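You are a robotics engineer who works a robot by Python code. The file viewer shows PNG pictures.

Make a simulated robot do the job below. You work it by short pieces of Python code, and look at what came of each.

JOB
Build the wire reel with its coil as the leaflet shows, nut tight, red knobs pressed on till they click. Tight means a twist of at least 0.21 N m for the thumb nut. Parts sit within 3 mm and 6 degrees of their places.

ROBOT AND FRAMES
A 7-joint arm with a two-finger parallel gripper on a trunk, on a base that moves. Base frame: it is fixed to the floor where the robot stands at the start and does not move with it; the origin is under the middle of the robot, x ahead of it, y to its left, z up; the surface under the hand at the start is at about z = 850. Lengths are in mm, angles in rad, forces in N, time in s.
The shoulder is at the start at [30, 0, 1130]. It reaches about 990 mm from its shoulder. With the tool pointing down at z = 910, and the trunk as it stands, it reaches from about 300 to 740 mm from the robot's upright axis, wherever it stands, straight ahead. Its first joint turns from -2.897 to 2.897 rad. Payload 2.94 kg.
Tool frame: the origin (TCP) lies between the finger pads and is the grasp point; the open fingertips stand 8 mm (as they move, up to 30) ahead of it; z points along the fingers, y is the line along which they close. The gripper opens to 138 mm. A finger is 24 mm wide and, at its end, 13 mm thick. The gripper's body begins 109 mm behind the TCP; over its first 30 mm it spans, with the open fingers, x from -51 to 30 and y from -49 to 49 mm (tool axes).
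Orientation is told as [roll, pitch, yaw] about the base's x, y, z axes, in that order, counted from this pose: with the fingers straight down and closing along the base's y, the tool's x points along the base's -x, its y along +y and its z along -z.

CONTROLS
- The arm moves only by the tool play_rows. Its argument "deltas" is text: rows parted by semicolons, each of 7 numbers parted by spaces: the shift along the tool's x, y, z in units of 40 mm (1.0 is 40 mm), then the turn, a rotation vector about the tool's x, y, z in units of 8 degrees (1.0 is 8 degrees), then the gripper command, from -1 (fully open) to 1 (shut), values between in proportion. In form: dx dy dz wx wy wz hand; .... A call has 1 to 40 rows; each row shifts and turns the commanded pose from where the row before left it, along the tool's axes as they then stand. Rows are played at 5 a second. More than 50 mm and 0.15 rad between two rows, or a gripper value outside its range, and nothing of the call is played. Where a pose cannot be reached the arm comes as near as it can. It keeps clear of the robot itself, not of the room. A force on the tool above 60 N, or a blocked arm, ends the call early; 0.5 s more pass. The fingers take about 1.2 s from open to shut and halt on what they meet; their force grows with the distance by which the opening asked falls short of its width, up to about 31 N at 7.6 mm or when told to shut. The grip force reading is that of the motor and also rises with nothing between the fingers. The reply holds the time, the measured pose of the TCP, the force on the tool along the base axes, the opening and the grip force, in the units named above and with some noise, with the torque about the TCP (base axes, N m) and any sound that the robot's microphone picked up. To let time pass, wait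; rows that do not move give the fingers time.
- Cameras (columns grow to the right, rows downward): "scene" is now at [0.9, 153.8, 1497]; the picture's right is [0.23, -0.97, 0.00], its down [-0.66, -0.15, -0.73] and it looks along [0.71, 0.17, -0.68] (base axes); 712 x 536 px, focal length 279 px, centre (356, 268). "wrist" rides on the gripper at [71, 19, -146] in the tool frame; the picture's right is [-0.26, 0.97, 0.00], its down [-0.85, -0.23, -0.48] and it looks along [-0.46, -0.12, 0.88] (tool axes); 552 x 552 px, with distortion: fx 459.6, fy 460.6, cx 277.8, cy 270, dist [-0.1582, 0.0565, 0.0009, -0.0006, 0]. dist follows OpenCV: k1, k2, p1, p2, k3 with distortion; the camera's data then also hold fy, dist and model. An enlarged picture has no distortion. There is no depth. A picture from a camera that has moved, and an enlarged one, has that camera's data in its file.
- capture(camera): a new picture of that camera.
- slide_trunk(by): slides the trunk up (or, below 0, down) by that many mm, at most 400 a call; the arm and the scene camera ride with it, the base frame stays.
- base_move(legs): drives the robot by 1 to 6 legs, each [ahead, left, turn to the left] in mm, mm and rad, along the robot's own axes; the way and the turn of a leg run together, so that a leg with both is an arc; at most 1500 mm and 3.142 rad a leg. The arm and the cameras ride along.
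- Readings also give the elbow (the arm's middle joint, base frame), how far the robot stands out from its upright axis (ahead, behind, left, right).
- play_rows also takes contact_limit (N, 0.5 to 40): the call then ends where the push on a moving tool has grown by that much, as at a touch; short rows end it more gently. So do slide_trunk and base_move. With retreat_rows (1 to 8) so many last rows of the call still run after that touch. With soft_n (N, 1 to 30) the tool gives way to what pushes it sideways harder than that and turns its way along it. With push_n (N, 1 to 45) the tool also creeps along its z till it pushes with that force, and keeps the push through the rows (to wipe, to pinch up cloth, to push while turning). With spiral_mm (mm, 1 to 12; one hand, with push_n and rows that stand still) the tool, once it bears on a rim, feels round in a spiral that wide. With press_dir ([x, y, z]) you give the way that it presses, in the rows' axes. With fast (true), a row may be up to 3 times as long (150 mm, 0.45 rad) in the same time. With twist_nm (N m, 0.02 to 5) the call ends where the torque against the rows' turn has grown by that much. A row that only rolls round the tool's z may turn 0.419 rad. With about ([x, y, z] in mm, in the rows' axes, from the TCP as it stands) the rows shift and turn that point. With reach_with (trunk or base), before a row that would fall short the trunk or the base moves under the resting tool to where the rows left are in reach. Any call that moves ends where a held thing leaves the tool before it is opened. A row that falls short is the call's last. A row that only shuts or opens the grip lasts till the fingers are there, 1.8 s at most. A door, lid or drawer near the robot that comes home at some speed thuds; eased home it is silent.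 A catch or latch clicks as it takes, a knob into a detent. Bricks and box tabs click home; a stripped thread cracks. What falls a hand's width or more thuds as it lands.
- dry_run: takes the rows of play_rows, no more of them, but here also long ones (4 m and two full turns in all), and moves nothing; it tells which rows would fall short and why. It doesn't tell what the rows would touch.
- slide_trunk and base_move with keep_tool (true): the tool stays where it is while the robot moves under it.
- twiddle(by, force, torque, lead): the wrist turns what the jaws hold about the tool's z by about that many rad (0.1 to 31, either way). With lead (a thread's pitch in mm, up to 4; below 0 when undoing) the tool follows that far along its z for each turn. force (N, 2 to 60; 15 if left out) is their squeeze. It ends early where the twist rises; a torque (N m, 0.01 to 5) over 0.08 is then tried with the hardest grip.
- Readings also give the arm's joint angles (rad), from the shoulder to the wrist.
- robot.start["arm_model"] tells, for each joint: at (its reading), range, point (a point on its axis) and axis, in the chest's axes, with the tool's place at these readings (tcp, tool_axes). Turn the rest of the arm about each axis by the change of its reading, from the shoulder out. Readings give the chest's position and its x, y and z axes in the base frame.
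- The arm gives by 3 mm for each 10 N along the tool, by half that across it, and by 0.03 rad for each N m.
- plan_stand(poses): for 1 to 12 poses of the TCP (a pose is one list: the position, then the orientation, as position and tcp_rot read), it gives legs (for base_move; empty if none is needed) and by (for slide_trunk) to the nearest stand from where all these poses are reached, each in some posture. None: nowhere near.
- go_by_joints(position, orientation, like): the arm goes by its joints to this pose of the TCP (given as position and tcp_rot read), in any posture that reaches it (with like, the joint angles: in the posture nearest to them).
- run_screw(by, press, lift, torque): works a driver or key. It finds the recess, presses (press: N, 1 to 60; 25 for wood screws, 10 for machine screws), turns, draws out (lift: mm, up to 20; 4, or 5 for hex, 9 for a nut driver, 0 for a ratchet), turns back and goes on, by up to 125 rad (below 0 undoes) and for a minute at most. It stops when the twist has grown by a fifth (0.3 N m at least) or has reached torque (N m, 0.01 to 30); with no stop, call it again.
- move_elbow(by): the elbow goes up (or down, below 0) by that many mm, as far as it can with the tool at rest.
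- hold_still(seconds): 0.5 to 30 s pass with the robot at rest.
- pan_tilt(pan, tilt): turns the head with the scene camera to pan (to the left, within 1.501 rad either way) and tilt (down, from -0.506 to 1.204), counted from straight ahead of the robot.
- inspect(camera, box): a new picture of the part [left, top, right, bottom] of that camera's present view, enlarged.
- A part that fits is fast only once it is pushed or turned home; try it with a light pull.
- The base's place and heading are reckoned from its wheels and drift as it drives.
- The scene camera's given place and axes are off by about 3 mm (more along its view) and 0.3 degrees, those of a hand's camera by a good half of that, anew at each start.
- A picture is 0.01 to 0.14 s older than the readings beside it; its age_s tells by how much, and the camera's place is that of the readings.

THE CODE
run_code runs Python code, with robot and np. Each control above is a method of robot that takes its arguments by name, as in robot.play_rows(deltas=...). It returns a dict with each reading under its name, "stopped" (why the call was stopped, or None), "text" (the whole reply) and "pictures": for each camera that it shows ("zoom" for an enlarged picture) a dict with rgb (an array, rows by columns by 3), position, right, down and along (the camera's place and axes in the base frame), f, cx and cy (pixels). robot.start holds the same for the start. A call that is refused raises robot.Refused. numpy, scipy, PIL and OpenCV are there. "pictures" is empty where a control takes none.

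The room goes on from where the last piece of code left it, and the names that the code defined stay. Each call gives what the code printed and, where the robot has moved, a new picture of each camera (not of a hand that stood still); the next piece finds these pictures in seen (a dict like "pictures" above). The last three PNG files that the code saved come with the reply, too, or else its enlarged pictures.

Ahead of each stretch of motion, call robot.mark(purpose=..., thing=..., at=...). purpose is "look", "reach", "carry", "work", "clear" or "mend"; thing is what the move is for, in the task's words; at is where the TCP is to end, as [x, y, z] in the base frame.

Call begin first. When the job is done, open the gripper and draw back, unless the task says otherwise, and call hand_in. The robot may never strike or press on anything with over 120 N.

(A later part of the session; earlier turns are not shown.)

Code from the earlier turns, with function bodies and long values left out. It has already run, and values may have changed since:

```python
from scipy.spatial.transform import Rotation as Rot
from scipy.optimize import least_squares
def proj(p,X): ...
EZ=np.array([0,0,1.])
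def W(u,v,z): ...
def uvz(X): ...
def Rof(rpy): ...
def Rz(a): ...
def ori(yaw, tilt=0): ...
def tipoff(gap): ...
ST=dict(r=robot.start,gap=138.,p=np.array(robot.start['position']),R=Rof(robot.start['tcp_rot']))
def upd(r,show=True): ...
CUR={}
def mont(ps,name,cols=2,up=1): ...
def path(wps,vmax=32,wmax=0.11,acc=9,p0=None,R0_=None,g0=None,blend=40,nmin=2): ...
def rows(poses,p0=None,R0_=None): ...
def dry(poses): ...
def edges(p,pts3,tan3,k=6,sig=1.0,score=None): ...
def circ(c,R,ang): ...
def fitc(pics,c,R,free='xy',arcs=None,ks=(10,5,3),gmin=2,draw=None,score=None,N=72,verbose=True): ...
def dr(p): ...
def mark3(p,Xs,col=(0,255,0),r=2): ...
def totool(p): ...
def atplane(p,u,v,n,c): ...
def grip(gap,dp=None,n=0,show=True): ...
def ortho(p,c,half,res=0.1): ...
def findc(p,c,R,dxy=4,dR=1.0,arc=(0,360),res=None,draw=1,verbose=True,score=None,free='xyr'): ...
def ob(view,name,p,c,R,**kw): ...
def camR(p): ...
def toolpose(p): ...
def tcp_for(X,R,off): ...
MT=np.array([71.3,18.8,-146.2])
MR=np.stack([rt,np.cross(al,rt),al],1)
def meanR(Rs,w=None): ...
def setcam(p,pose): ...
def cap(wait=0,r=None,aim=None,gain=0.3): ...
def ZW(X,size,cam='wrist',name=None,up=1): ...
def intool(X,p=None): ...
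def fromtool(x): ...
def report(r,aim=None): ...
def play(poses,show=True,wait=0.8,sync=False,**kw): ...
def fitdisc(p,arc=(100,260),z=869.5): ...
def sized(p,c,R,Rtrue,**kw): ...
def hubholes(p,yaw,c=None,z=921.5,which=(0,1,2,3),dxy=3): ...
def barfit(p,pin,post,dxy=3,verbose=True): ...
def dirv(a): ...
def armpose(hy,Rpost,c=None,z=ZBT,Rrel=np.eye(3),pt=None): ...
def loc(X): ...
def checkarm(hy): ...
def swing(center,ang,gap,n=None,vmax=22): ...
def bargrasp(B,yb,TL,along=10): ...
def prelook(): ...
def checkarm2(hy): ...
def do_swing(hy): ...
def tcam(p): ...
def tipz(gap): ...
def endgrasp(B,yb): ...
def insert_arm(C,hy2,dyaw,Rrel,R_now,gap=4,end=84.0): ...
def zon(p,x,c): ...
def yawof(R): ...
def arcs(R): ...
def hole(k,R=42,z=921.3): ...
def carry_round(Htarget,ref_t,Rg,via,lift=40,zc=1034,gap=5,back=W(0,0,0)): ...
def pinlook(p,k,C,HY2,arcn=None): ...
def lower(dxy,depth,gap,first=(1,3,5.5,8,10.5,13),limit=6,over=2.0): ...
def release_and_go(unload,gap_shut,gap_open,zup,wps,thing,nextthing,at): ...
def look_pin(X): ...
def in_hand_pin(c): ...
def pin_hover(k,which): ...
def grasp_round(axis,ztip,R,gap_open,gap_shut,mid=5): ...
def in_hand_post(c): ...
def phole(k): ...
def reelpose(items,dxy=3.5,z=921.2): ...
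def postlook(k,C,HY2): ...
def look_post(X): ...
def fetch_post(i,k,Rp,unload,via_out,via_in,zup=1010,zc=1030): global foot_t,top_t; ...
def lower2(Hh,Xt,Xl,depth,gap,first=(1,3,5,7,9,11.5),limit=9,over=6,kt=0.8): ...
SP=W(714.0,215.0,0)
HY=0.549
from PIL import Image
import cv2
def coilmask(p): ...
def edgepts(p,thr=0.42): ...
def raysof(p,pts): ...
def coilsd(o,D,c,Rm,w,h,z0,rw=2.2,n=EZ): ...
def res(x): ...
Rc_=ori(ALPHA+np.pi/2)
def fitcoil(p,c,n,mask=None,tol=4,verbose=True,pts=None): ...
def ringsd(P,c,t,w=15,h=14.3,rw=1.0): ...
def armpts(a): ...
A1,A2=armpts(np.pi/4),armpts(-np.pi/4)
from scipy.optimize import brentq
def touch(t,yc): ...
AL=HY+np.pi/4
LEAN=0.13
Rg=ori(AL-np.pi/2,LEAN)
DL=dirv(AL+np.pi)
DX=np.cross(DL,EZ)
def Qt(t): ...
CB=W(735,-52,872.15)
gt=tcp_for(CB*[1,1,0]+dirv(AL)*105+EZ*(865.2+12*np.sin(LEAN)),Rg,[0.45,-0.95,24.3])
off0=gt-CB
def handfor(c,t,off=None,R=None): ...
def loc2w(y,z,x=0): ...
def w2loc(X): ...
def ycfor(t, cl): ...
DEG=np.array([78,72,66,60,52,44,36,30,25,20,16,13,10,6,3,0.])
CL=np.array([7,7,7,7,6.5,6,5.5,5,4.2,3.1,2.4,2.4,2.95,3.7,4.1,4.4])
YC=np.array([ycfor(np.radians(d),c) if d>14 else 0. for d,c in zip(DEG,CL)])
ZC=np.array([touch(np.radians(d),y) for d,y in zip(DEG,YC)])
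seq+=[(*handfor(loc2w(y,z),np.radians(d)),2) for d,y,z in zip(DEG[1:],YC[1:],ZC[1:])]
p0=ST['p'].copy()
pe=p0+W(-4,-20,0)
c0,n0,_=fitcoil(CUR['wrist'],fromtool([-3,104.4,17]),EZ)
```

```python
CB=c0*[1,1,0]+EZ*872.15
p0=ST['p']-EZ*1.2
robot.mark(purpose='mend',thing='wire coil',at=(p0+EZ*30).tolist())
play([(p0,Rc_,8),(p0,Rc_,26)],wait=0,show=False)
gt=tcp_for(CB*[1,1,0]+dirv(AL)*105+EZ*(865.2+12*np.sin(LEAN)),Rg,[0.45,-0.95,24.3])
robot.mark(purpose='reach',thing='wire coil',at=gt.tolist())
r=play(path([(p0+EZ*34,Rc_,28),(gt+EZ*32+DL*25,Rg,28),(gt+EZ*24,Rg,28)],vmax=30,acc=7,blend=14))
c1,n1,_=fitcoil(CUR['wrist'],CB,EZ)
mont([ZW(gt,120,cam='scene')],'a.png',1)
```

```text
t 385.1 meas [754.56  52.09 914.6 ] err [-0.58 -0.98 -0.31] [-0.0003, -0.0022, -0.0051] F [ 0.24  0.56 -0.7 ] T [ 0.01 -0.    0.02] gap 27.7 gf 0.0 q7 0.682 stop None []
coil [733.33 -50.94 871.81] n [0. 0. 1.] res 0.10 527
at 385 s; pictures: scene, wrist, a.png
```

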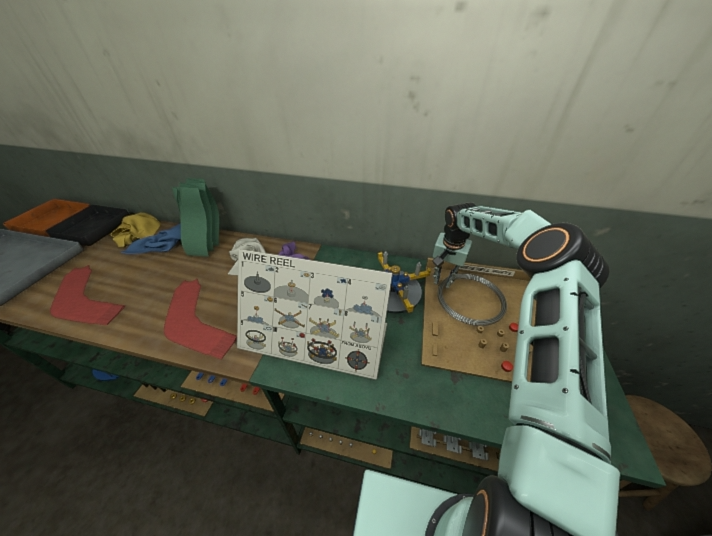

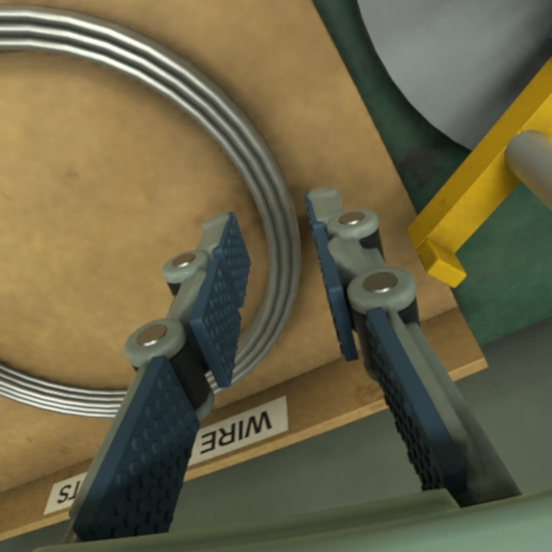

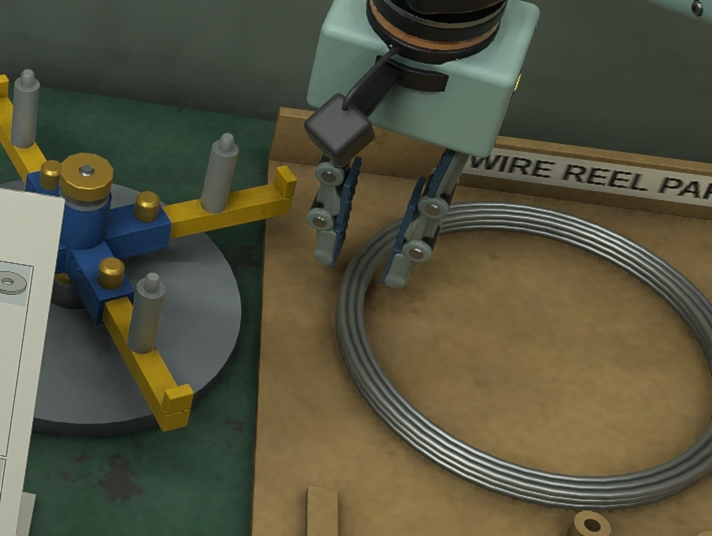

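```python
from PIL import ImageDraw
def reel_overlay(p,C=None,hy=None,col=(255,0,255),dz=0):
    C=SP*[1,1,0] if C is None else C*[1,1,0];hy=HY if hy is None else hy
    q=dict(p);im=Image.fromarray(p['rgb'].copy());d=ImageDraw.Draw(im)
    def dot(P):
        for x,y in np.atleast_2d(proj(p,P)): d.point((x,y),fill=col);d.point((x+1,y),fill=col)
    for k in range(4):
        a=dirv(hy+k*np.pi/2);s=dirv(hy+(k+1)*np.pi/2)
        for l in(-7,7): dot([C+a*R+s*l+EZ*(917.2+dz) for R in np.arange(60,129,2)])
        dot([C+a*R+s*l+EZ*(933.5+dz) for R in (129,135) for l in np.linspace(-7,7,8)])
        for z,rad in((917.2,7.5),(962.2,7.5),(971.2,2.8)): dot([C+a*85.9+dirv(b)*rad+EZ*(z+dz) for b in np.linspace(0,6.28,20)])
    q['rgb']=np.array(im);return q
z1=ZW(SP+dirv(HY-np.pi/2)*112+EZ*925,190)
o1=reel_overlay(z1)
CB=c1*[1,1,0]+EZ*872.15
gt=tcp_for(CB*[1,1,0]+dirv(AL)*105+EZ*(864.7+12*np.sin(LEAN)),Rg,[0.45,-0.95,24.3])
robot.mark(purpose='reach',thing='wire coil',at=gt.tolist())
r=play(path([(gt,Rg,26)],vmax=9,acc=3)+[(gt,Rg,2),(gt,Rg,2)])
c1,n1,_=fitcoil(CUR['wrist'],CB,EZ);print(intool(c1))
mont([o1,ZW(fromtool([0,0,15]),130)],'a.png',2)
```

```text
t 387.3 meas [755.91  51.51 891.25] err [ 0.39 -1.18  0.84] [-0.0006, -0.0009, 0.0111] F [ 1.26 -0.2  -0.12] T [-0.02 -0.07  0.32] gap 15.2 gf 31.0 q7 0.675 stop None []
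coil [731.86 -51.56 871.78] n [0. 0. 1.] res 0.10 452
[   1.6  -106.58   18.84]
at 387 s; pictures: scene, wrist, a.png
```

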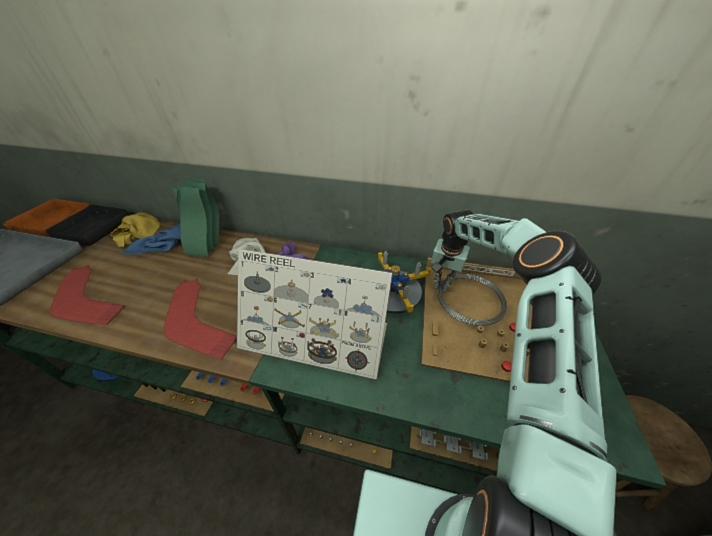

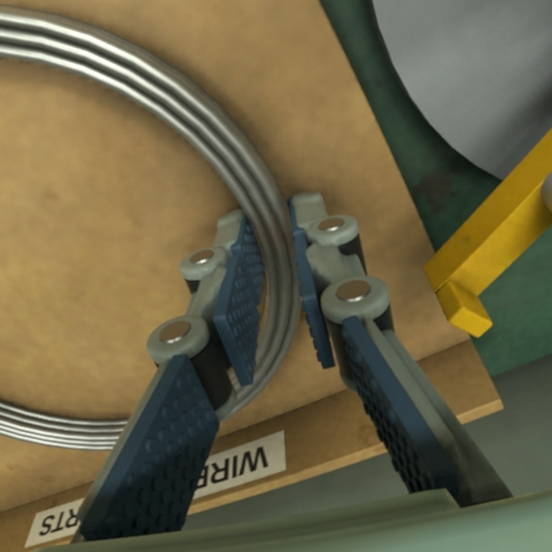

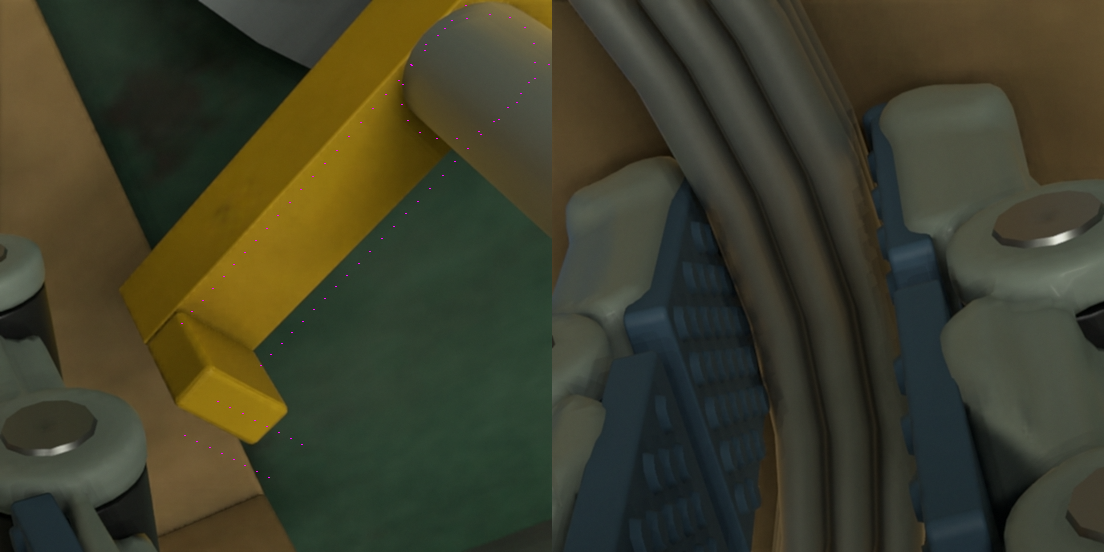

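```python
CB=c1*[1,1,0]+EZ*872.15
offc=ST['p']-CB;Rcur=ST['R'].copy();print(uvz(offc))
def ease(n,a=3):
    k=np.arange(1,n+1);v=np.minimum(1,np.minimum(k,n+1-k)/a);return np.cumsum(v)/v.sum()
TH=np.radians(78);ps=[]
for s in ease(22,4):
    t=TH*s;lift=0.5+8*np.clip((np.degrees(t)-66)/12,0,1)**2
    c=CB*[1,1,0]+EZ*(865+lift+112.4*np.sin(t)+7.15*np.cos(t))-DL*(105*(1-np.cos(t)))
    ps.append((*handfor(c,t,offc,Rcur),2))
dry(ps)
robot.mark(purpose='carry',thing='wire coil',at=handfor(loc2w(0,7.2),0,offc,Rcur)[0].tolist())
coil_t=Rcur.T@(-offc);coil_n=Rcur.T@EZ
r=play(ps)
mont([ZW(fromtool(coil_t),170,cam='scene')],'a.png',1)
```

```text
[ 23.78 103.9   18.51]
22 every row is in reach
t 392.9 meas [ 750.1    33.09 1093.6 ] err [-1.   -0.43  0.57] [0.0027, 0.0027, -0.0022] F [ 0.9  -0.54 -9.3 ] T [-0.06  0.    0.01] gap 15.2 gf 30.9 q7 0.003 stop None []
at 393 s; pictures: scene, wrist, a.png
```

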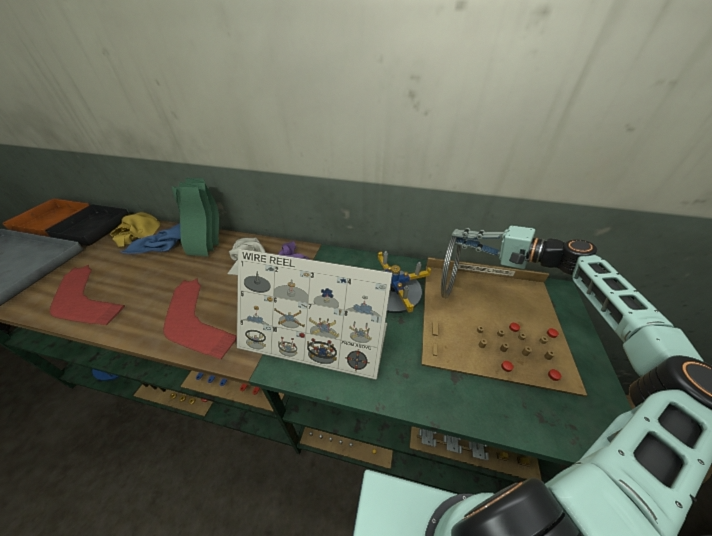

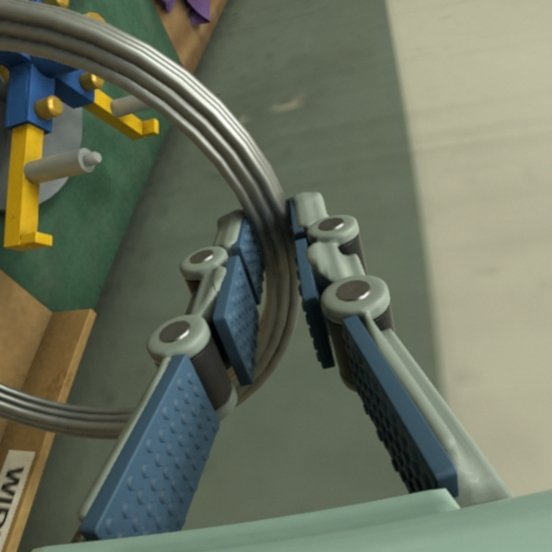

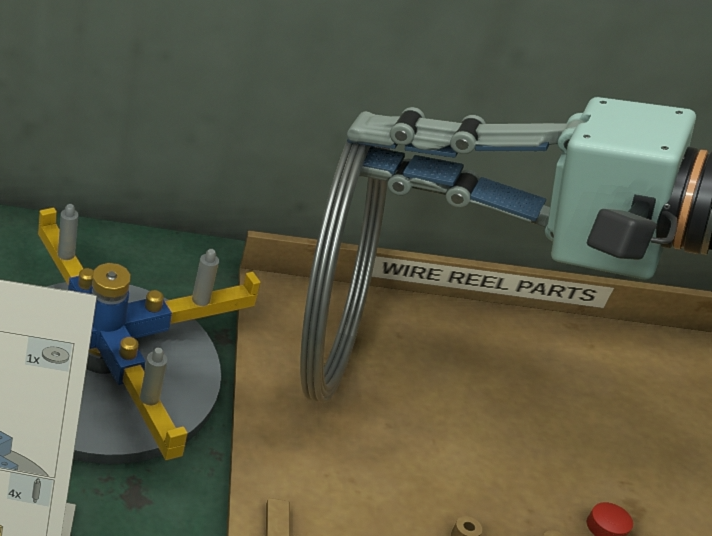

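```python
from scipy.ndimage import map_coordinates,gaussian_filter
from scipy.optimize import minimize
def grooves(p,c,n,grip,angs,search=5.0,draw=None):
    """returns image points on the centre wire's crest of the top face"""
    I=gaussian_filter(np.log(p['rgb'].astype(np.float32).mean(2)+15),0.6);H,Wd=I.shape
    e1=(grip-c)-n*((grip-c)@n);e1/=np.linalg.norm(e1);e2=np.cross(n,e1);out=[]
    dr_=np.arange(-search,search+.01,.1)
    for a in angs:
        sc=0;okk=True
        for da in(-1,0,1):
            d=np.cos(np.radians(a+da))*e1+np.sin(np.radians(a+da))*e2
            def S(off):
                q=proj(p,c+n*5.6+d[None]*(105.3+off+dr_)[:,None]);return map_coordinates(I,[q[:,1],q[:,0]],order=1,cval=np.nan)
            g1,g2=S(-2.37),S(2.37)
            sc=sc+np.minimum(np.minimum(S(-1.0),S(-3.8))-g1,np.minimum(S(1.0),S(3.8))-g2)+0.5*((S(0)+S(-4.7)+S(4.7))/3-(g1+g2)/2)
        if np.isnan(sc).mean()>0.3: continue
        i=np.nanargmax(sc);d=np.cos(np.radians(a))*e1+np.sin(np.radians(a))*e2
        if sc[i]/3>0.08: out.append((a,*proj(p,c+n*5.6+d*(105.3+dr_[i])),sc[i]/3,dr_[i]))
    return np.array(out)
def fit_inhand(p,x0=(0,0,0),search=5,angs=None,prior=(0.05,0.05,0.015),verbose=True):
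    t,R=p['tool'];gp=coil_t+np.array([0,105.3,0]);xt=np.cross([0,1.,0],coil_n)
    def pose(x):
        Q=Rot.from_rotvec(x[0]*coil_n+x[1]*xt+x[2]*np.array([0,1.,0])).as_matrix();sh=np.array([0,x[3],0]) if len(x)>3 else 0
        return gp+Q@(coil_t-gp)+sh,Q@coil_n
    x=np.r_[x0,0.][:4];angs=np.arange(-130,131,3) if angs is None else angs
    for s_ in(search,2.0,1.2):
        c,n=pose(x);G_=grooves(p,t+R@c,R@n,t+R@gp,angs,s_);o,D=raysof(p,G_[:,1:3])
        def res(x):
            c,n=pose(x);c=t+R@c;n=R@n;P=o+D*(((c+n*5.6-o)@n)/(D@n))[:,None]
            return np.r_[np.linalg.norm(P-c-n*5.6,axis=1)-105.3,x[:3]/prior*0.3,x[3]*0.3]
        s=least_squares(res,x,loss='cauchy',f_scale=0.4,x_scale=[.01,.01,.01,1]);x=s.x
    c,n=pose(x)
    if verbose: print('x',np.round(x,4),'c',np.round(c,2),'n',np.round(n,3),'res',np.round(np.median(np.abs(s.fun)),2),len(G_),'angs',G_[:,0].astype(int))
    q=dict(p);im=Image.fromarray(p['rgb'].copy());d=ImageDraw.Draw(im)
    for g in G_: d.ellipse((g[1]-1,g[2]-1,g[1]+1,g[2]+1),fill=(255,0,255))
    q['rgb']=np.array(im);return x,c,n,q
PIC_hang=CUR['wrist']
x,ct,nt,q=fit_inhand(PIC_hang,x0=(0.04,0,0),search=9)
x,ct,nt,q2=fit_inhand(PIC_hang,x0=(-0.04,0,0),search=9)
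print(coil_t,coil_n)
zs=ZW(fromtool(coil_t),130,cam='scene');PIC_hang_scene=zs
mont([q,q2],'a.png',2)
```

```text
x [-0.03 -0.01  0.01  0.81] c [   4.19 -105.72   17.  ] n [-0.14  0.01 -0.99] res 0.14 34 angs [-49 -37 -34 -31 -28 -25 -22 -19 -16 -13 -10  -4  -1   2   5   8  11  14  17  20  23  26  29  32  35  38  41  44  47  50  53  56  59  62]
x [-0.02  0.04 -0.    1.01] c [   4.27 -105.44   22.79] n [-0.13 -0.04 -0.99] res 0.16 41 angs [-127 -124 -121 -118 -112 -100  -49  -37  -34  -31  -28  -25  -22  -19  -16  -13  -10   -4   -1    2    5    8   11   14   17   20   23   26   29
   32   35   38   41   44   47   50   53   56   59   62   65]
[   1.55 -106.58   18.48] [-0.13 -0.   -0.99]
at 393 s; pictures: a.png
```

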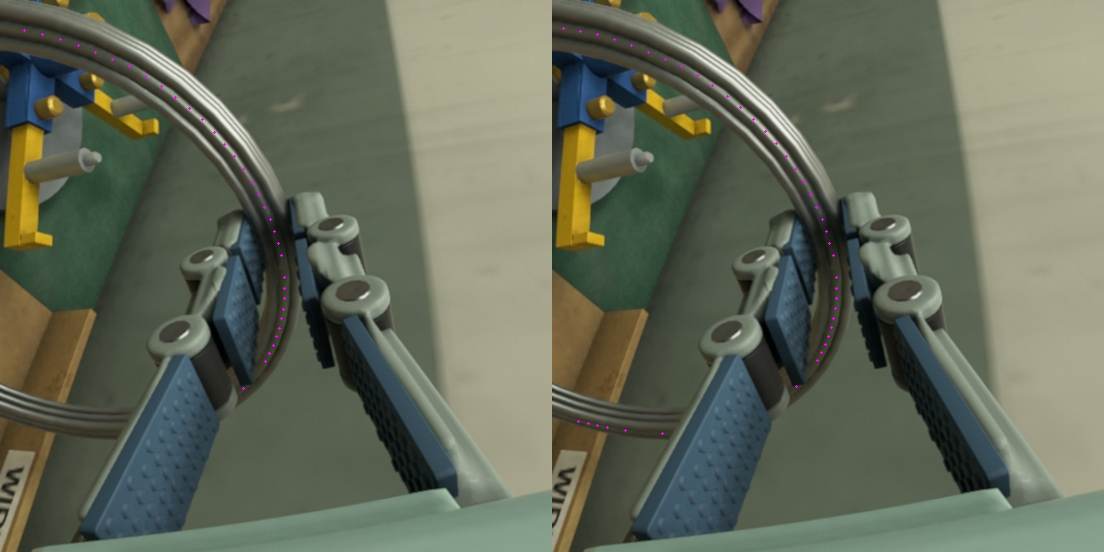

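```python
def coilsd3(o,D,c,n):
    # distance of rays to the ring, any view
    ts=((c-o)@D.T)[:,None]+np.linspace(-125,125,251)[None];P=o+ts[...,None]*D[:,None,:]-c
    z=P@n;r=np.sqrt(np.maximum((P**2).sum(-1)-z*z,0));rw=2.3
    qx=np.abs(r-105.3)-(7.1-rw);qz=np.abs(z)-(7.15-rw)
    return (np.hypot(np.maximum(qx,0),np.maximum(qz,0))+np.minimum(np.maximum(qx,qz),0)-rw).min(1)
def ring_overlay(p,c,n,col=(0,255,255)):
    q=dict(p);im=Image.fromarray(p['rgb'].copy());d=ImageDraw.Draw(im)
    e1=np.cross(n,[1,0.2,0.1]);e1/=np.linalg.norm(e1);e2=np.cross(n,e1);m=np.zeros(p['rgb'].shape[:2],np.uint8)
    a=np.linspace(0,2*np.pi,240);Dd=np.cos(a)[:,None]*e1+np.sin(a)[:,None]*e2
    sec=[(sr*4.8+2.3*np.cos(b),sz*4.85+2.3*np.sin(b)) for sr in(-1,1) for sz in(-1,1) for b in np.linspace(0,6.28,8,endpoint=False)]
    PP=np.array([c+Dd*(105.3+r)+n*z for r,z in sec]);Qs=proj(p,PP.reshape(-1,3)).reshape(len(sec),len(a),2)
    dep=((PP-p['position'])@p['along']).min(0);rad=(np.linalg.norm(PP-p['position'],axis=2)/((PP-p['position'])@p['along'])).max(0)
    for i in range(len(a)-1):
        if dep[i]>10 and rad[i]<1.9: cv2.fillConvexPoly(m,cv2.convexHull((Qs[:,i:i+2].reshape(-1,2)*16).astype(np.int32)),255,shift=4)
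    cs,_=cv2.findContours(m,cv2.RETR_LIST,cv2.CHAIN_APPROX_NONE)
    for cc in cs:
        for x,y in cc[::4,0]: d.point((int(x),int(y)),fill=col)
    q['rgb']=np.array(im);return q
t,R=ST['view'];cw,nw=t+R@ct,R@nt
print('wrist fit',uvz(cw),uvz(nw),'tilt',np.degrees(np.arccos(nw[2])))
pts=edgepts(zs)[::2];o,D=raysof(zs,pts)
x=np.r_[cw+W(7,0,0),0,0]
for tol in(7,3,1.2):
    f=lambda x,D:coilsd3(o,D,x[:3],Rot.from_rotvec(x[3]*DX+x[4]*EZ).as_matrix()@nw)
    ok=np.abs(f(x,D))<tol;s=least_squares(lambda x:f(x,D[ok]),x,loss='cauchy',f_scale=.4,x_scale=[1,1,1,.01,.01]);x=s.x
ns=Rot.from_rotvec(x[3]*DX+x[4]*EZ).as_matrix()@nw
print('scene fit',uvz(x[:3]),uvz(ns),'tilt',np.degrees(np.arccos(ns[2])),np.median(np.abs(s.fun)),ok.sum())
mont([ring_overlay(PIC_hang,cw,nw),ring_overlay(zs,x[:3],ns)],'a.png',2)
z2=ZW(SP+EZ*935,70,cam='scene');mont([reel_overlay(z2,SP+W(7,0,0)),reel_overlay(ZW(SP+dirv(HY-np.pi/2)*70+EZ*935,250))],'b.png',2)
```

```text
wrist fit [749.08  34.28 985.65] [-0.23 -0.96  0.16] tilt 80.62874729178492
scene fit [761.42  39.01 987.68] [-0.23 -0.96  0.16] tilt 80.80281623365778 0.11498893444007452 312
at 393 s; pictures: a.png, b.png
```

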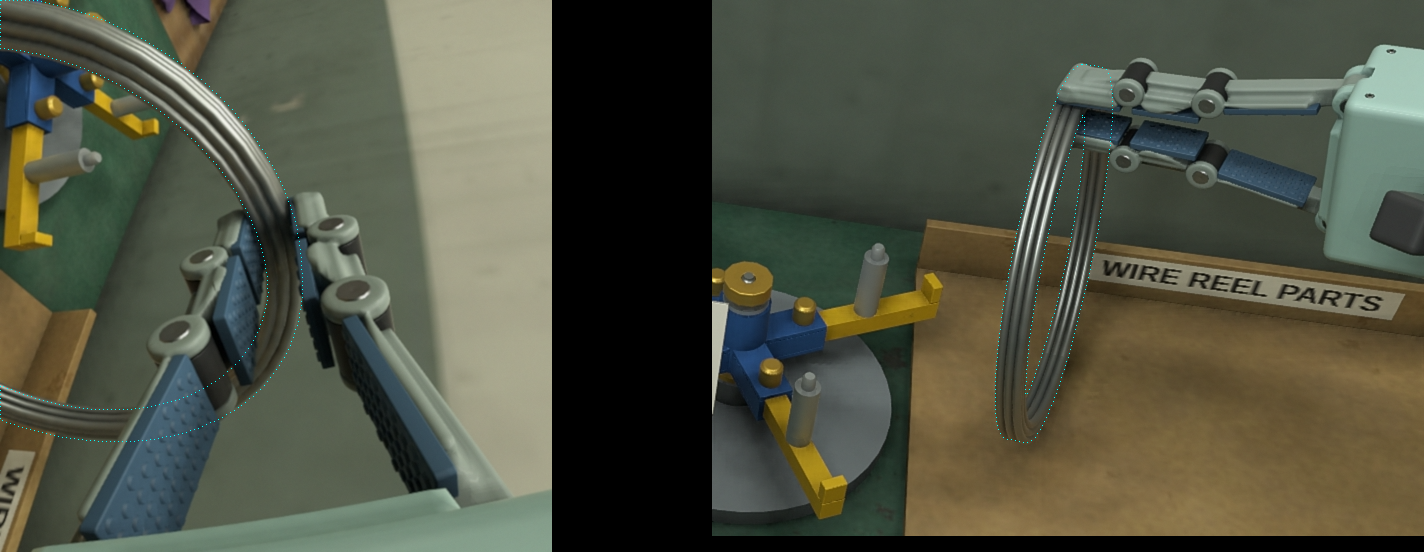

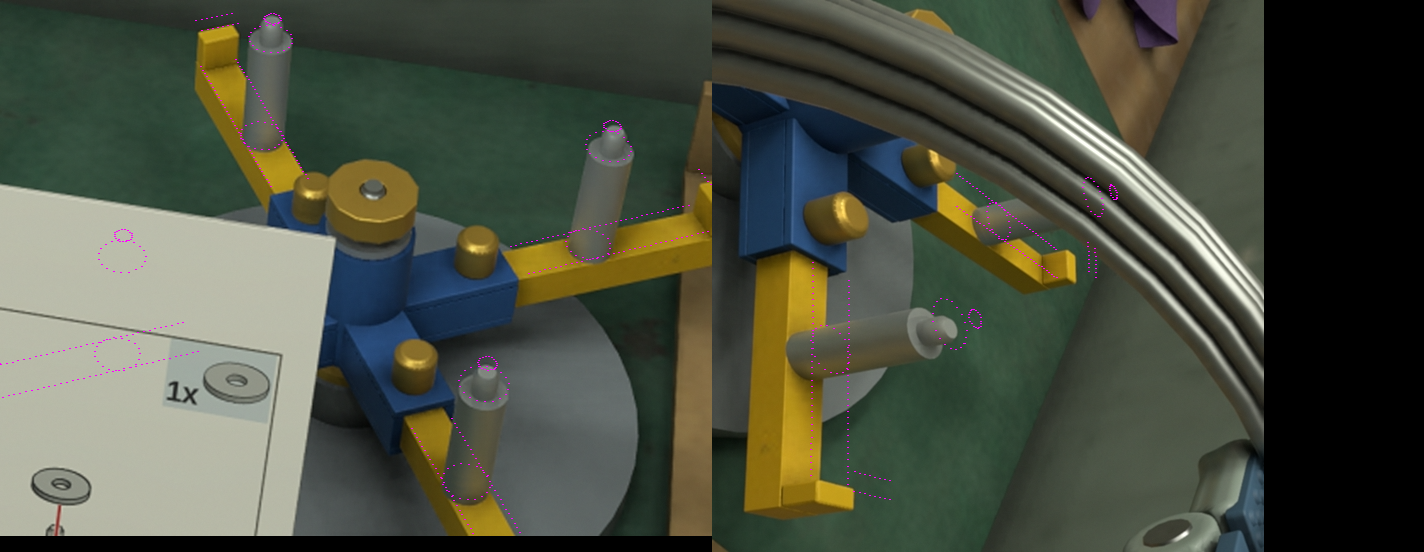

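```python
cap(0.1)
p=CUR['wrist']; print(MT,MR)
print('raw pos',uvz(p['raw'][0]),'used',uvz(p['position']),'rot diff',Rot.from_matrix(camR(p).T@p['raw'][1]).as_rotvec())
z=ZW(SP+dirv(HY-np.pi/2)*70+EZ*935,250)
print('zoom raw',uvz(z['raw'][0]),Rot.from_matrix(camR(z).T@z['raw'][1]).as_rotvec(),z['f'],z['cx'],z['cy'],z.get('dist'))
r=robot.hold_still(seconds=1.0);print(r['text'][:700])
print(uvz(np.array(r['position'])),uvz(ST['view'][0]),Rot.from_matrix(ST['view'][1].T@Rof(r['tcp_rot'])).as_rotvec())
q=reel_overlay(p);q['rgb']=cv2.resize(q['rgb'][:276,:276],None,fx=3,fy=3,interpolation=cv2.INTER_CUBIC)
Image.fromarray(q['rgb']).save('a.png')
```

```text
[  71.3   18.8 -146.2] [[-0.26 -0.85 -0.46]
 [ 0.97 -0.23 -0.12]
 [ 0.   -0.48  0.88]]
raw pos [ 632.44  -71.4  1139.8 ] used [ 632.55  -71.05 1139.95] rot diff [ 0.  0. -0.]
zoom raw [ 632.44  -71.4  1139.8 ] [ 0.  0. -0.] 913.2 607.1 559.5 None
clock: 393.9
position: [719.3, 215.8, 1093.7]
tcp_rot: [1.366, -0.028, -0.117]
contact_force: [0.1, -0.2, -8.0]
mean force: [0.03, -0.03, -8.1]
torque: [-0.07, 0.02, -0.02]
finger_gap: 15.2
grasp_force: 30.6
joint angles: [0.946, 1.698, 1.548, 1.096, -0.297, 1.03, 0.002]
elbow: [352.4, -159.6, 1181.2]
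trunk travel left (down, up): [-450.0, 4.0]
robot x, y, heading: [27.6, 35.7, 0.254]
stands out: [739.0, 283.0, 283.0, 334.0]
chest position: [26.8, 35.3, 1226.1]
chest axes: [[0.9667, 0.2559, -0.001], [-0.2559, 0.9667, 0.0], [0.001, 0.0003, 1.0]]
head pan, tilt: [0.229, 0.747]
[ 750.23   33.38 1093.7 ] [ 750.1    33.09 1093.6 ] [-0.  0. -0.]
at 394 s; pictures: scene, wrist, a.png
```

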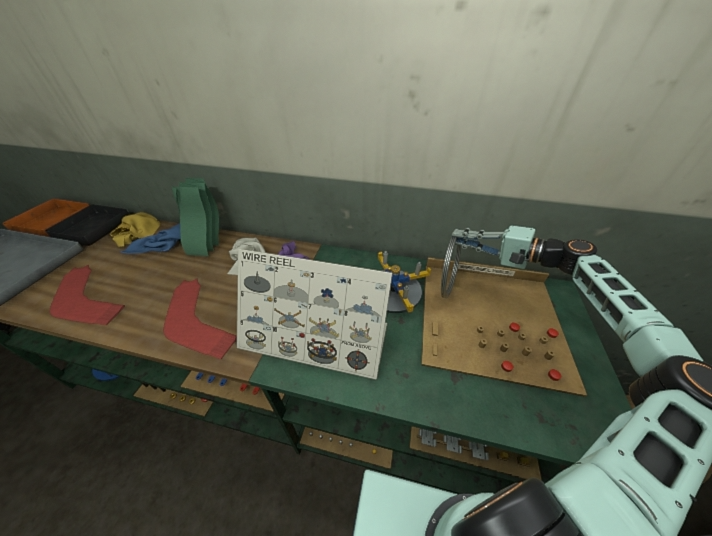

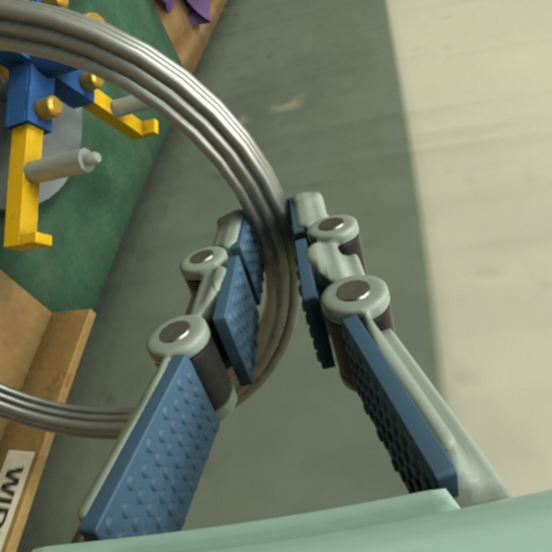

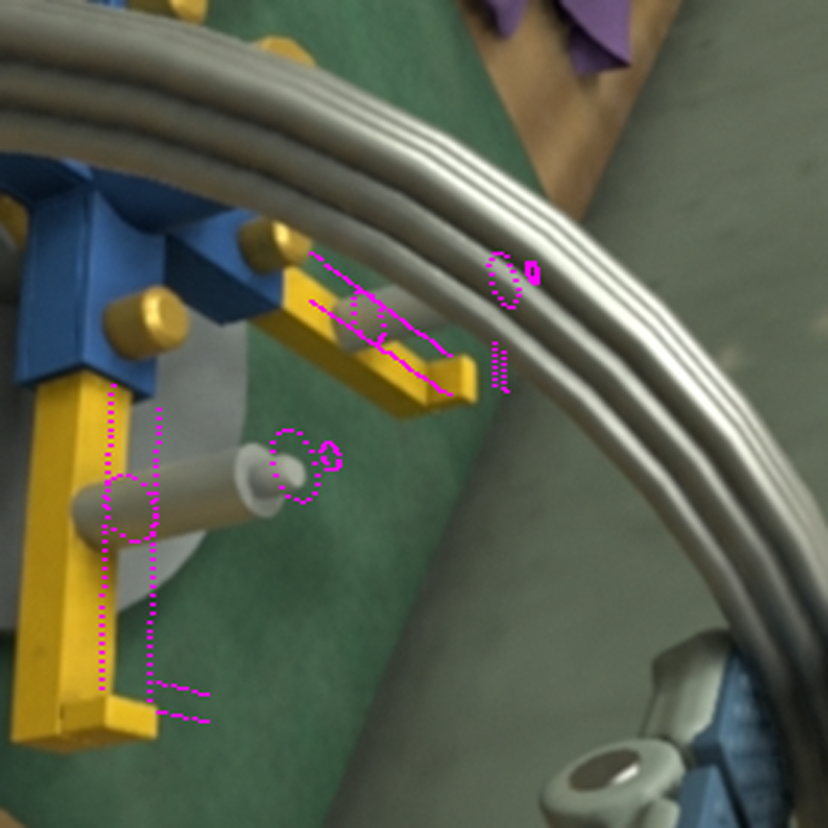

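```python
def scene_reel():
    obs=[]
    z=ZW(SP+W(7,0,0)+EZ*940,119*0+60,cam='scene');z6=z
    items=[(SP+EZ*971.1,2.96)]+[(phole(k)+EZ*54,2.8) for k in(0,2,3)]+[(phole(k)+EZ*45,7.47) for k in(0,2,3)]
    for X,rad in items:
        zz=ZW(X+W(6,0,-1),47,cam='scene')
        try:
            x=findc(zz,uvz(X+W(6,0,-1)),rad,dR=.1,dxy=3,verbose=False,res=0.15);obs.append((X,zz,proj(zz,W(*x[:3]))));print(np.round(x[:3]-uvz(X),1),round(x[3],2))
        except Exception as e: print('fail',e)
    return obs
obs=scene_reel()
zd=ZW(SP+W(7,0,869.5),100,cam='scene')
xd=findc(zd,uvz(SP+W(6,0,869.5)),100,dR=1.0,dxy=3,arc=(185,350),verbose=False,res=0.3);print('disc',xd,uvz(SP))
mont([dr(obs[0][1]),dr(zd)],'a.png',2)
# wrist
ob2=[]
for X,rad in [(phole(3)+EZ*54,2.8),(phole(3)+EZ*45,7.47),(SP+dirv(HY-np.pi/2)*42+EZ*935,5.1),(SP+dirv(HY)*42+EZ*935,5.1)]:
    Xg=X-W(5,4.7,3.3);zz=ZW(Xg,92);x=findc(zz,uvz(Xg),rad,dR=.15,dxy=3,verbose=False);ob2.append((X,zz,proj(zz,W(*x[:3]))));print(np.round(uvz(X)-x[:3],1),round(x[3],2))
mont([dr(o[1]) for o in ob2[1:]],'b.png',3)
```

```text
[ 5.7 -0.5 -1. ] 2.89
[ 7.   0.1 -1. ] 2.8
[ 4.4 -0.3 -1. ] 2.8
[ 6.  -1.2 -1. ] 2.81
[ 7.  0. -1.] 7.43
[ 4.6 -0.2 -1. ] 7.49
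[ 6.  -1.1 -1. ] 7.48
disc [720.89 214.79 869.5  100.19] [714. 215.   0.]
[3.4 7.7 3.3] 2.86
[3.3 7.5 3.3] 7.42
[2.3 6.  3.3] 5.14
[2.7 6.4 3.3] 5.06
at 394 s; pictures: a.png, b.png
```

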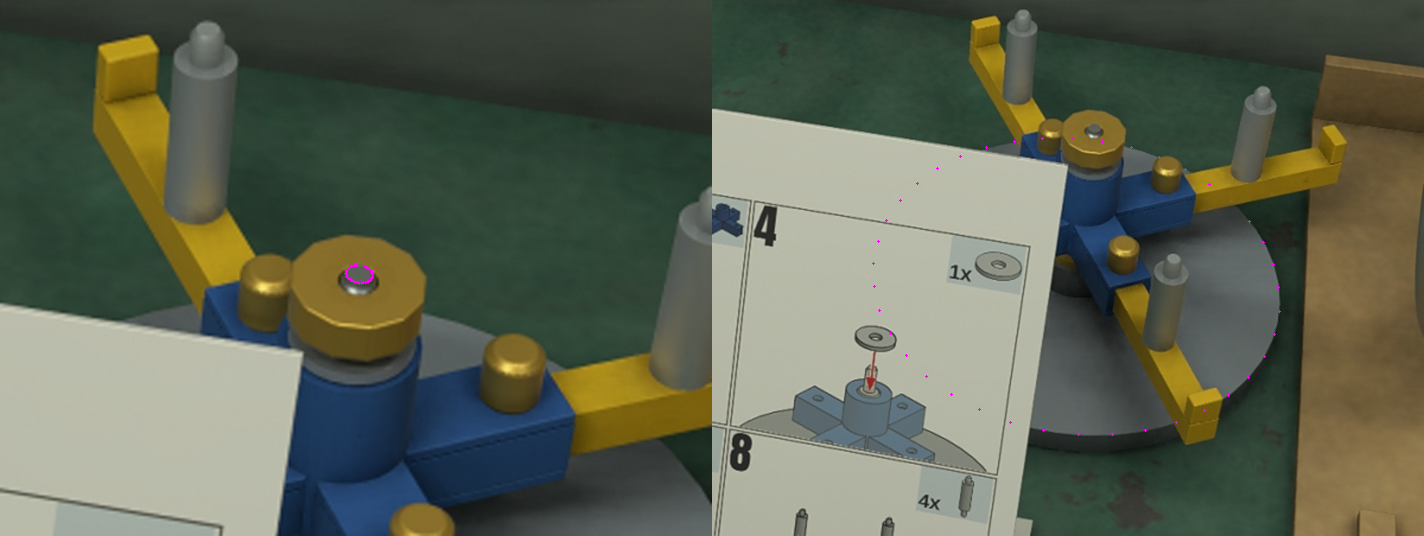

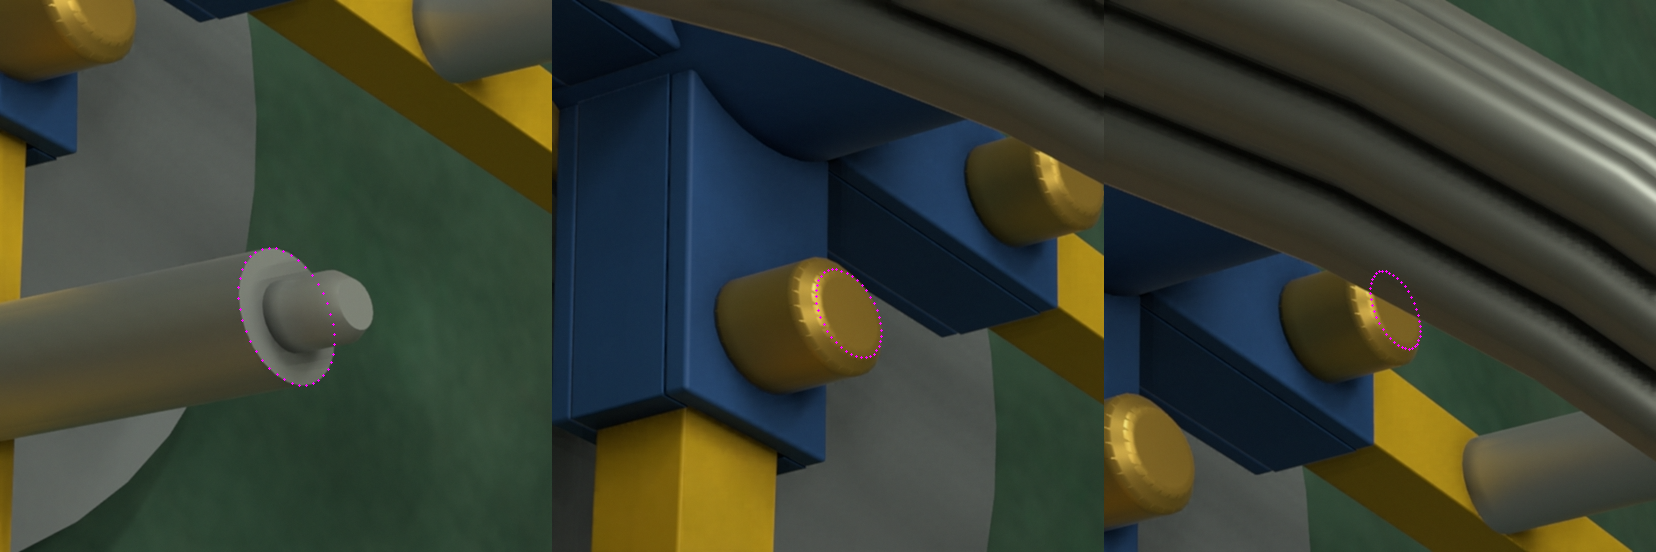

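```python
EH=W(3,5.5,4)
def hand_for_ring(y,z,deg,ct_,nt_,x=0,e=None):
    gp=np.array([0.45,-0.95,18.0]);up=gp-ct_;up-=nt_*(up@nt_);up/=np.linalg.norm(up)
    A=np.stack([np.cross(up,nt_),up,nt_],1);B=Qt(np.radians(deg))@np.stack([np.cross(-DL,EZ),-DL,EZ],1)
    R=B@A.T;return loc2w(y,z,x)-R@ct_-(EH if e is None else e),R
ALLP=[np.concatenate([armpts(np.pi/4+k*np.pi/2)[j] for k in range(4)]) for j in range(3)]
def clear_of(pose,ct_,nt_,e=None):
    c=w2loc(pose[0]+pose[1]@ct_+(EH if e is None else e));nw=pose[1]@nt_;n=np.array([nw@DX,nw@DL,nw[2]]);o=[]
    for P in ALLP:
        Q=P-c;z=Q@n;r=np.sqrt((Q**2).sum(1)-z*z);qx=np.abs(r-105.3)-6.5;qz=np.abs(z)-6.15
        o.append((np.hypot(np.maximum(qx,0),np.maximum(qz,0))+np.minimum(np.maximum(qx,qz),0)-1).min())
    return np.round(c,1),np.round(o,1)
print(clear_of((ST['p'],ST['R']),ct,nt))
w1=hand_for_ring(150,112,80.5,ct,nt,x=-55);w2=hand_for_ring(95,122,80.5,ct,nt,x=-6);w3=hand_for_ring(78,108,80.5,ct,nt)
ps=path([(*w1,2),(*w2,2),(*w3,2)],vmax=18,acc=3,blend=20)
for q_ in ps: print(*clear_of(q_,ct,nt))
dry(ps);print(Rot.from_matrix(ST['R'].T@w3[1]).as_rotvec())
```

```text
(array([-79.3, 161. ,  71.9]), array([78.4, 74.1, 92.7]))
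[-78.  160.4  74.1] [77.1 72.8 92.1]
[-75.3 159.2  78.5] [74.6 70.2 91.2]
[-71.3 157.4  85.1] [71.2 66.7 89.8]
[-66.  155.   93.8] [67.7 63.3 88.3]
[-59.  150.9 103.5] [63.9 58.8 85.4]
[-49.7 143.2 111.3] [57.6 50.8 78.4]
[-39.3 132.4 115.2] [47.9 40.7 67.9]
[-28.6 120.4 117.4] [38.6 29.3 56.2]
[-17.9 108.3 119.4] [33.1 21.2 44.6]
[-10.3  98.2 118.7] [30.4 18.1 34.6]
[ -5.   90.1 116.6] [27.5 16.5 26.7]
[ -2.1  84.1 113. ] [23.3 15.9 21.1]
[ -0.7  80.  109.7] [19.6 14.9 17.3]
[  0.  78. 108.] [17.7 14.4 15.4]
14 every row is in reach
[-0.    0.   -0.03]
at 394 s; pictures: scene, wrist
```

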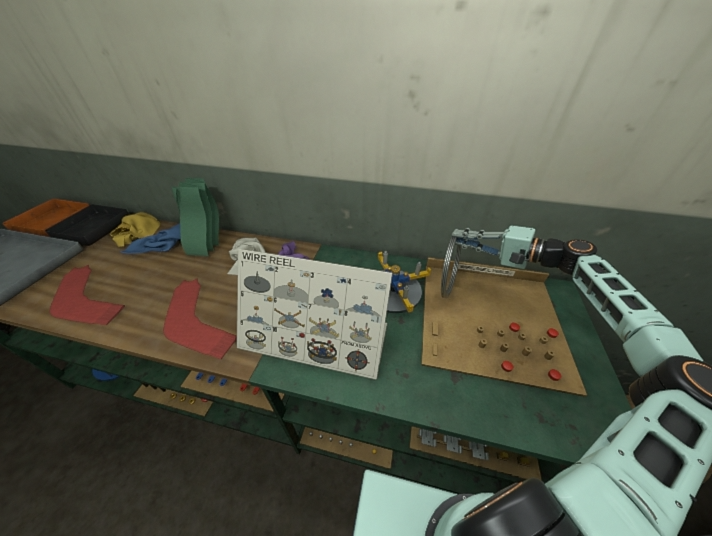

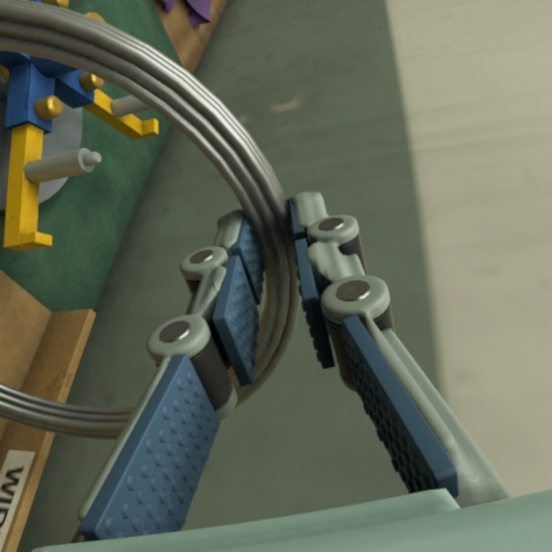

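```python
robot.mark(purpose='carry',thing='wire coil',at=handfor(loc2w(0,7.2),0,offc,Rcur)[0].tolist())
r=play(ps,wait=1.0)
t,R=ST['view'];cw,nw=t+R@ct+EH,R@nt
SOFF=W(6.1,-0.4,-0.7)
zs=ZW(cw+SOFF-EZ*10,150,cam='scene')
mont([ring_overlay(zs,cw+SOFF,nw)],'a.png',1)
```

```text
t 396.9 meas [ 689.55  132.35 1130.43] err [-1.17 -1.11  1.29] [0.0005, -0.0018, 0.0031] F [-0.15  0.24 -7.2 ] T [-0.06  0.08  0.  ] gap 15.2 gf 30.5 q7 0.11 stop None []
at 397 s; pictures: scene, wrist, a.png
```

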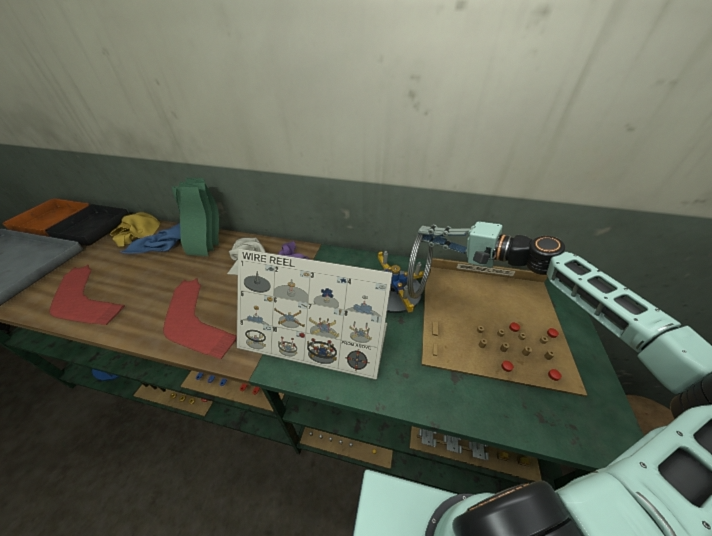

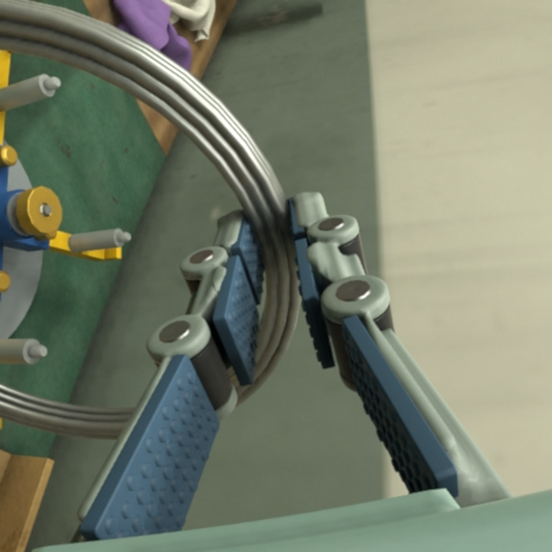

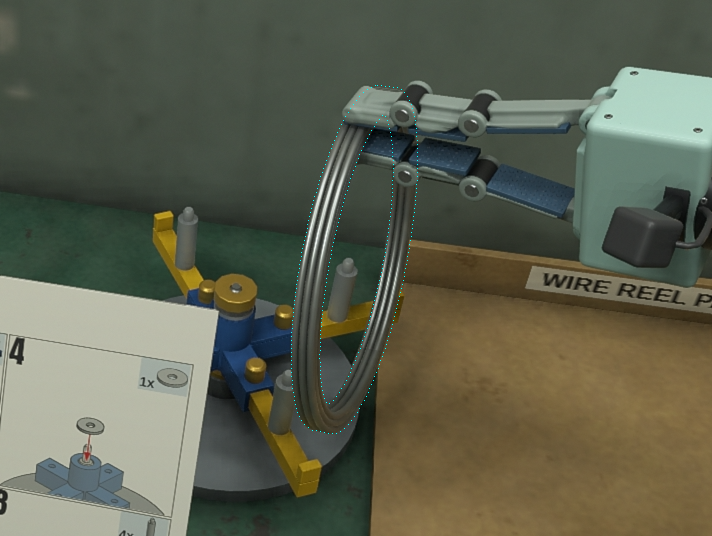

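```python
def wrist_reel(e0,ks=(0,1,3),stud=True,dxy=3,show=None):
    ob=[];items=[(phole(k)+EZ*44.3,7.47) for k in ks]+([(SP+EZ*971.1,2.96)] if stud else [])
    for X,rad in items:
        Xg=X-e0;zz=ZW(Xg,92);x=findc(zz,uvz(Xg),rad,dR=.12,dxy=dxy,verbose=False);ob.append((X,zz,proj(zz,W(*x[:3]))));print(np.round(uvz(X)-x[:3],1),round(x[3],2))
    f=lambda e:np.r_[np.concatenate([(proj(p,X-e)-q)/p['f']*np.linalg.norm(X-p['position']) for X,p,q in ob]),(e-e0)*0.15]
    s=least_squares(f,e0);print('e',uvz(s.x),np.round(s.fun,1))
    if show: mont([dr(o[1]) for o in ob[:3]],show,3)
    return s.x
def ring_silhouette_fit(p,c,n,tol=(4,2,1.2),prior=0.15):
    """fit translation + tilt to gradient edges next to the modelled outline"""
    I=gaussian_filter(p['rgb'].astype(np.float32),(1,1,0));g=np.sqrt((np.gradient(I,axis=0)**2+np.gradient(I,axis=1)**2).sum(2))
    return None
e1=wrist_reel(EH,show='a.png')
x,ct2,nt2,q=fit_inhand(CUR['wrist'],x0=(-0.02,0.04,0,1.0),search=2.5)
t,R=ST['view'];print(clear_of((t,R),ct2,nt2,e1),clear_of((ST['p'],ST['R']),ct2,nt2,e1))
zs=ZW(cw+SOFF-EZ*40,100,cam='scene')
mont([ring_overlay(zs,t+R@ct2+e1+SOFF,R@nt2)],'b.png',1)
```

```text
[0.3 4.7 4. ] 7.41
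[2.3 3.7 4. ] 7.45
[1.6 6.  4. ] 7.48
[2.  6.1 4. ] 2.95
e [3.48 7.44 1.45] [-0.4 -0.4 -0.4  0.4  0.1  0.4  0.6 -0.5 -0.   0.3 -0.4]
x [-0.02 -0.    0.    0.87] c [   4.05 -105.68   17.93] n [-0.13  0.   -0.99] res 0.13 35 angs [-49 -37 -34 -31 -28 -25 -22 -19 -16 -13 -10  -7  -4  -1   2   5   8  11  14  17  20  23  26  29  32  35  38  41  44  47  50  53  56  59  62]
(array([  1.1,  82. , 107.5]), array([21.2, 12.6, 21.9])) (array([  0.4,  80.8, 106.2]), array([19.9, 12.4, 21.1]))
at 397 s; pictures: a.png, b.png
```

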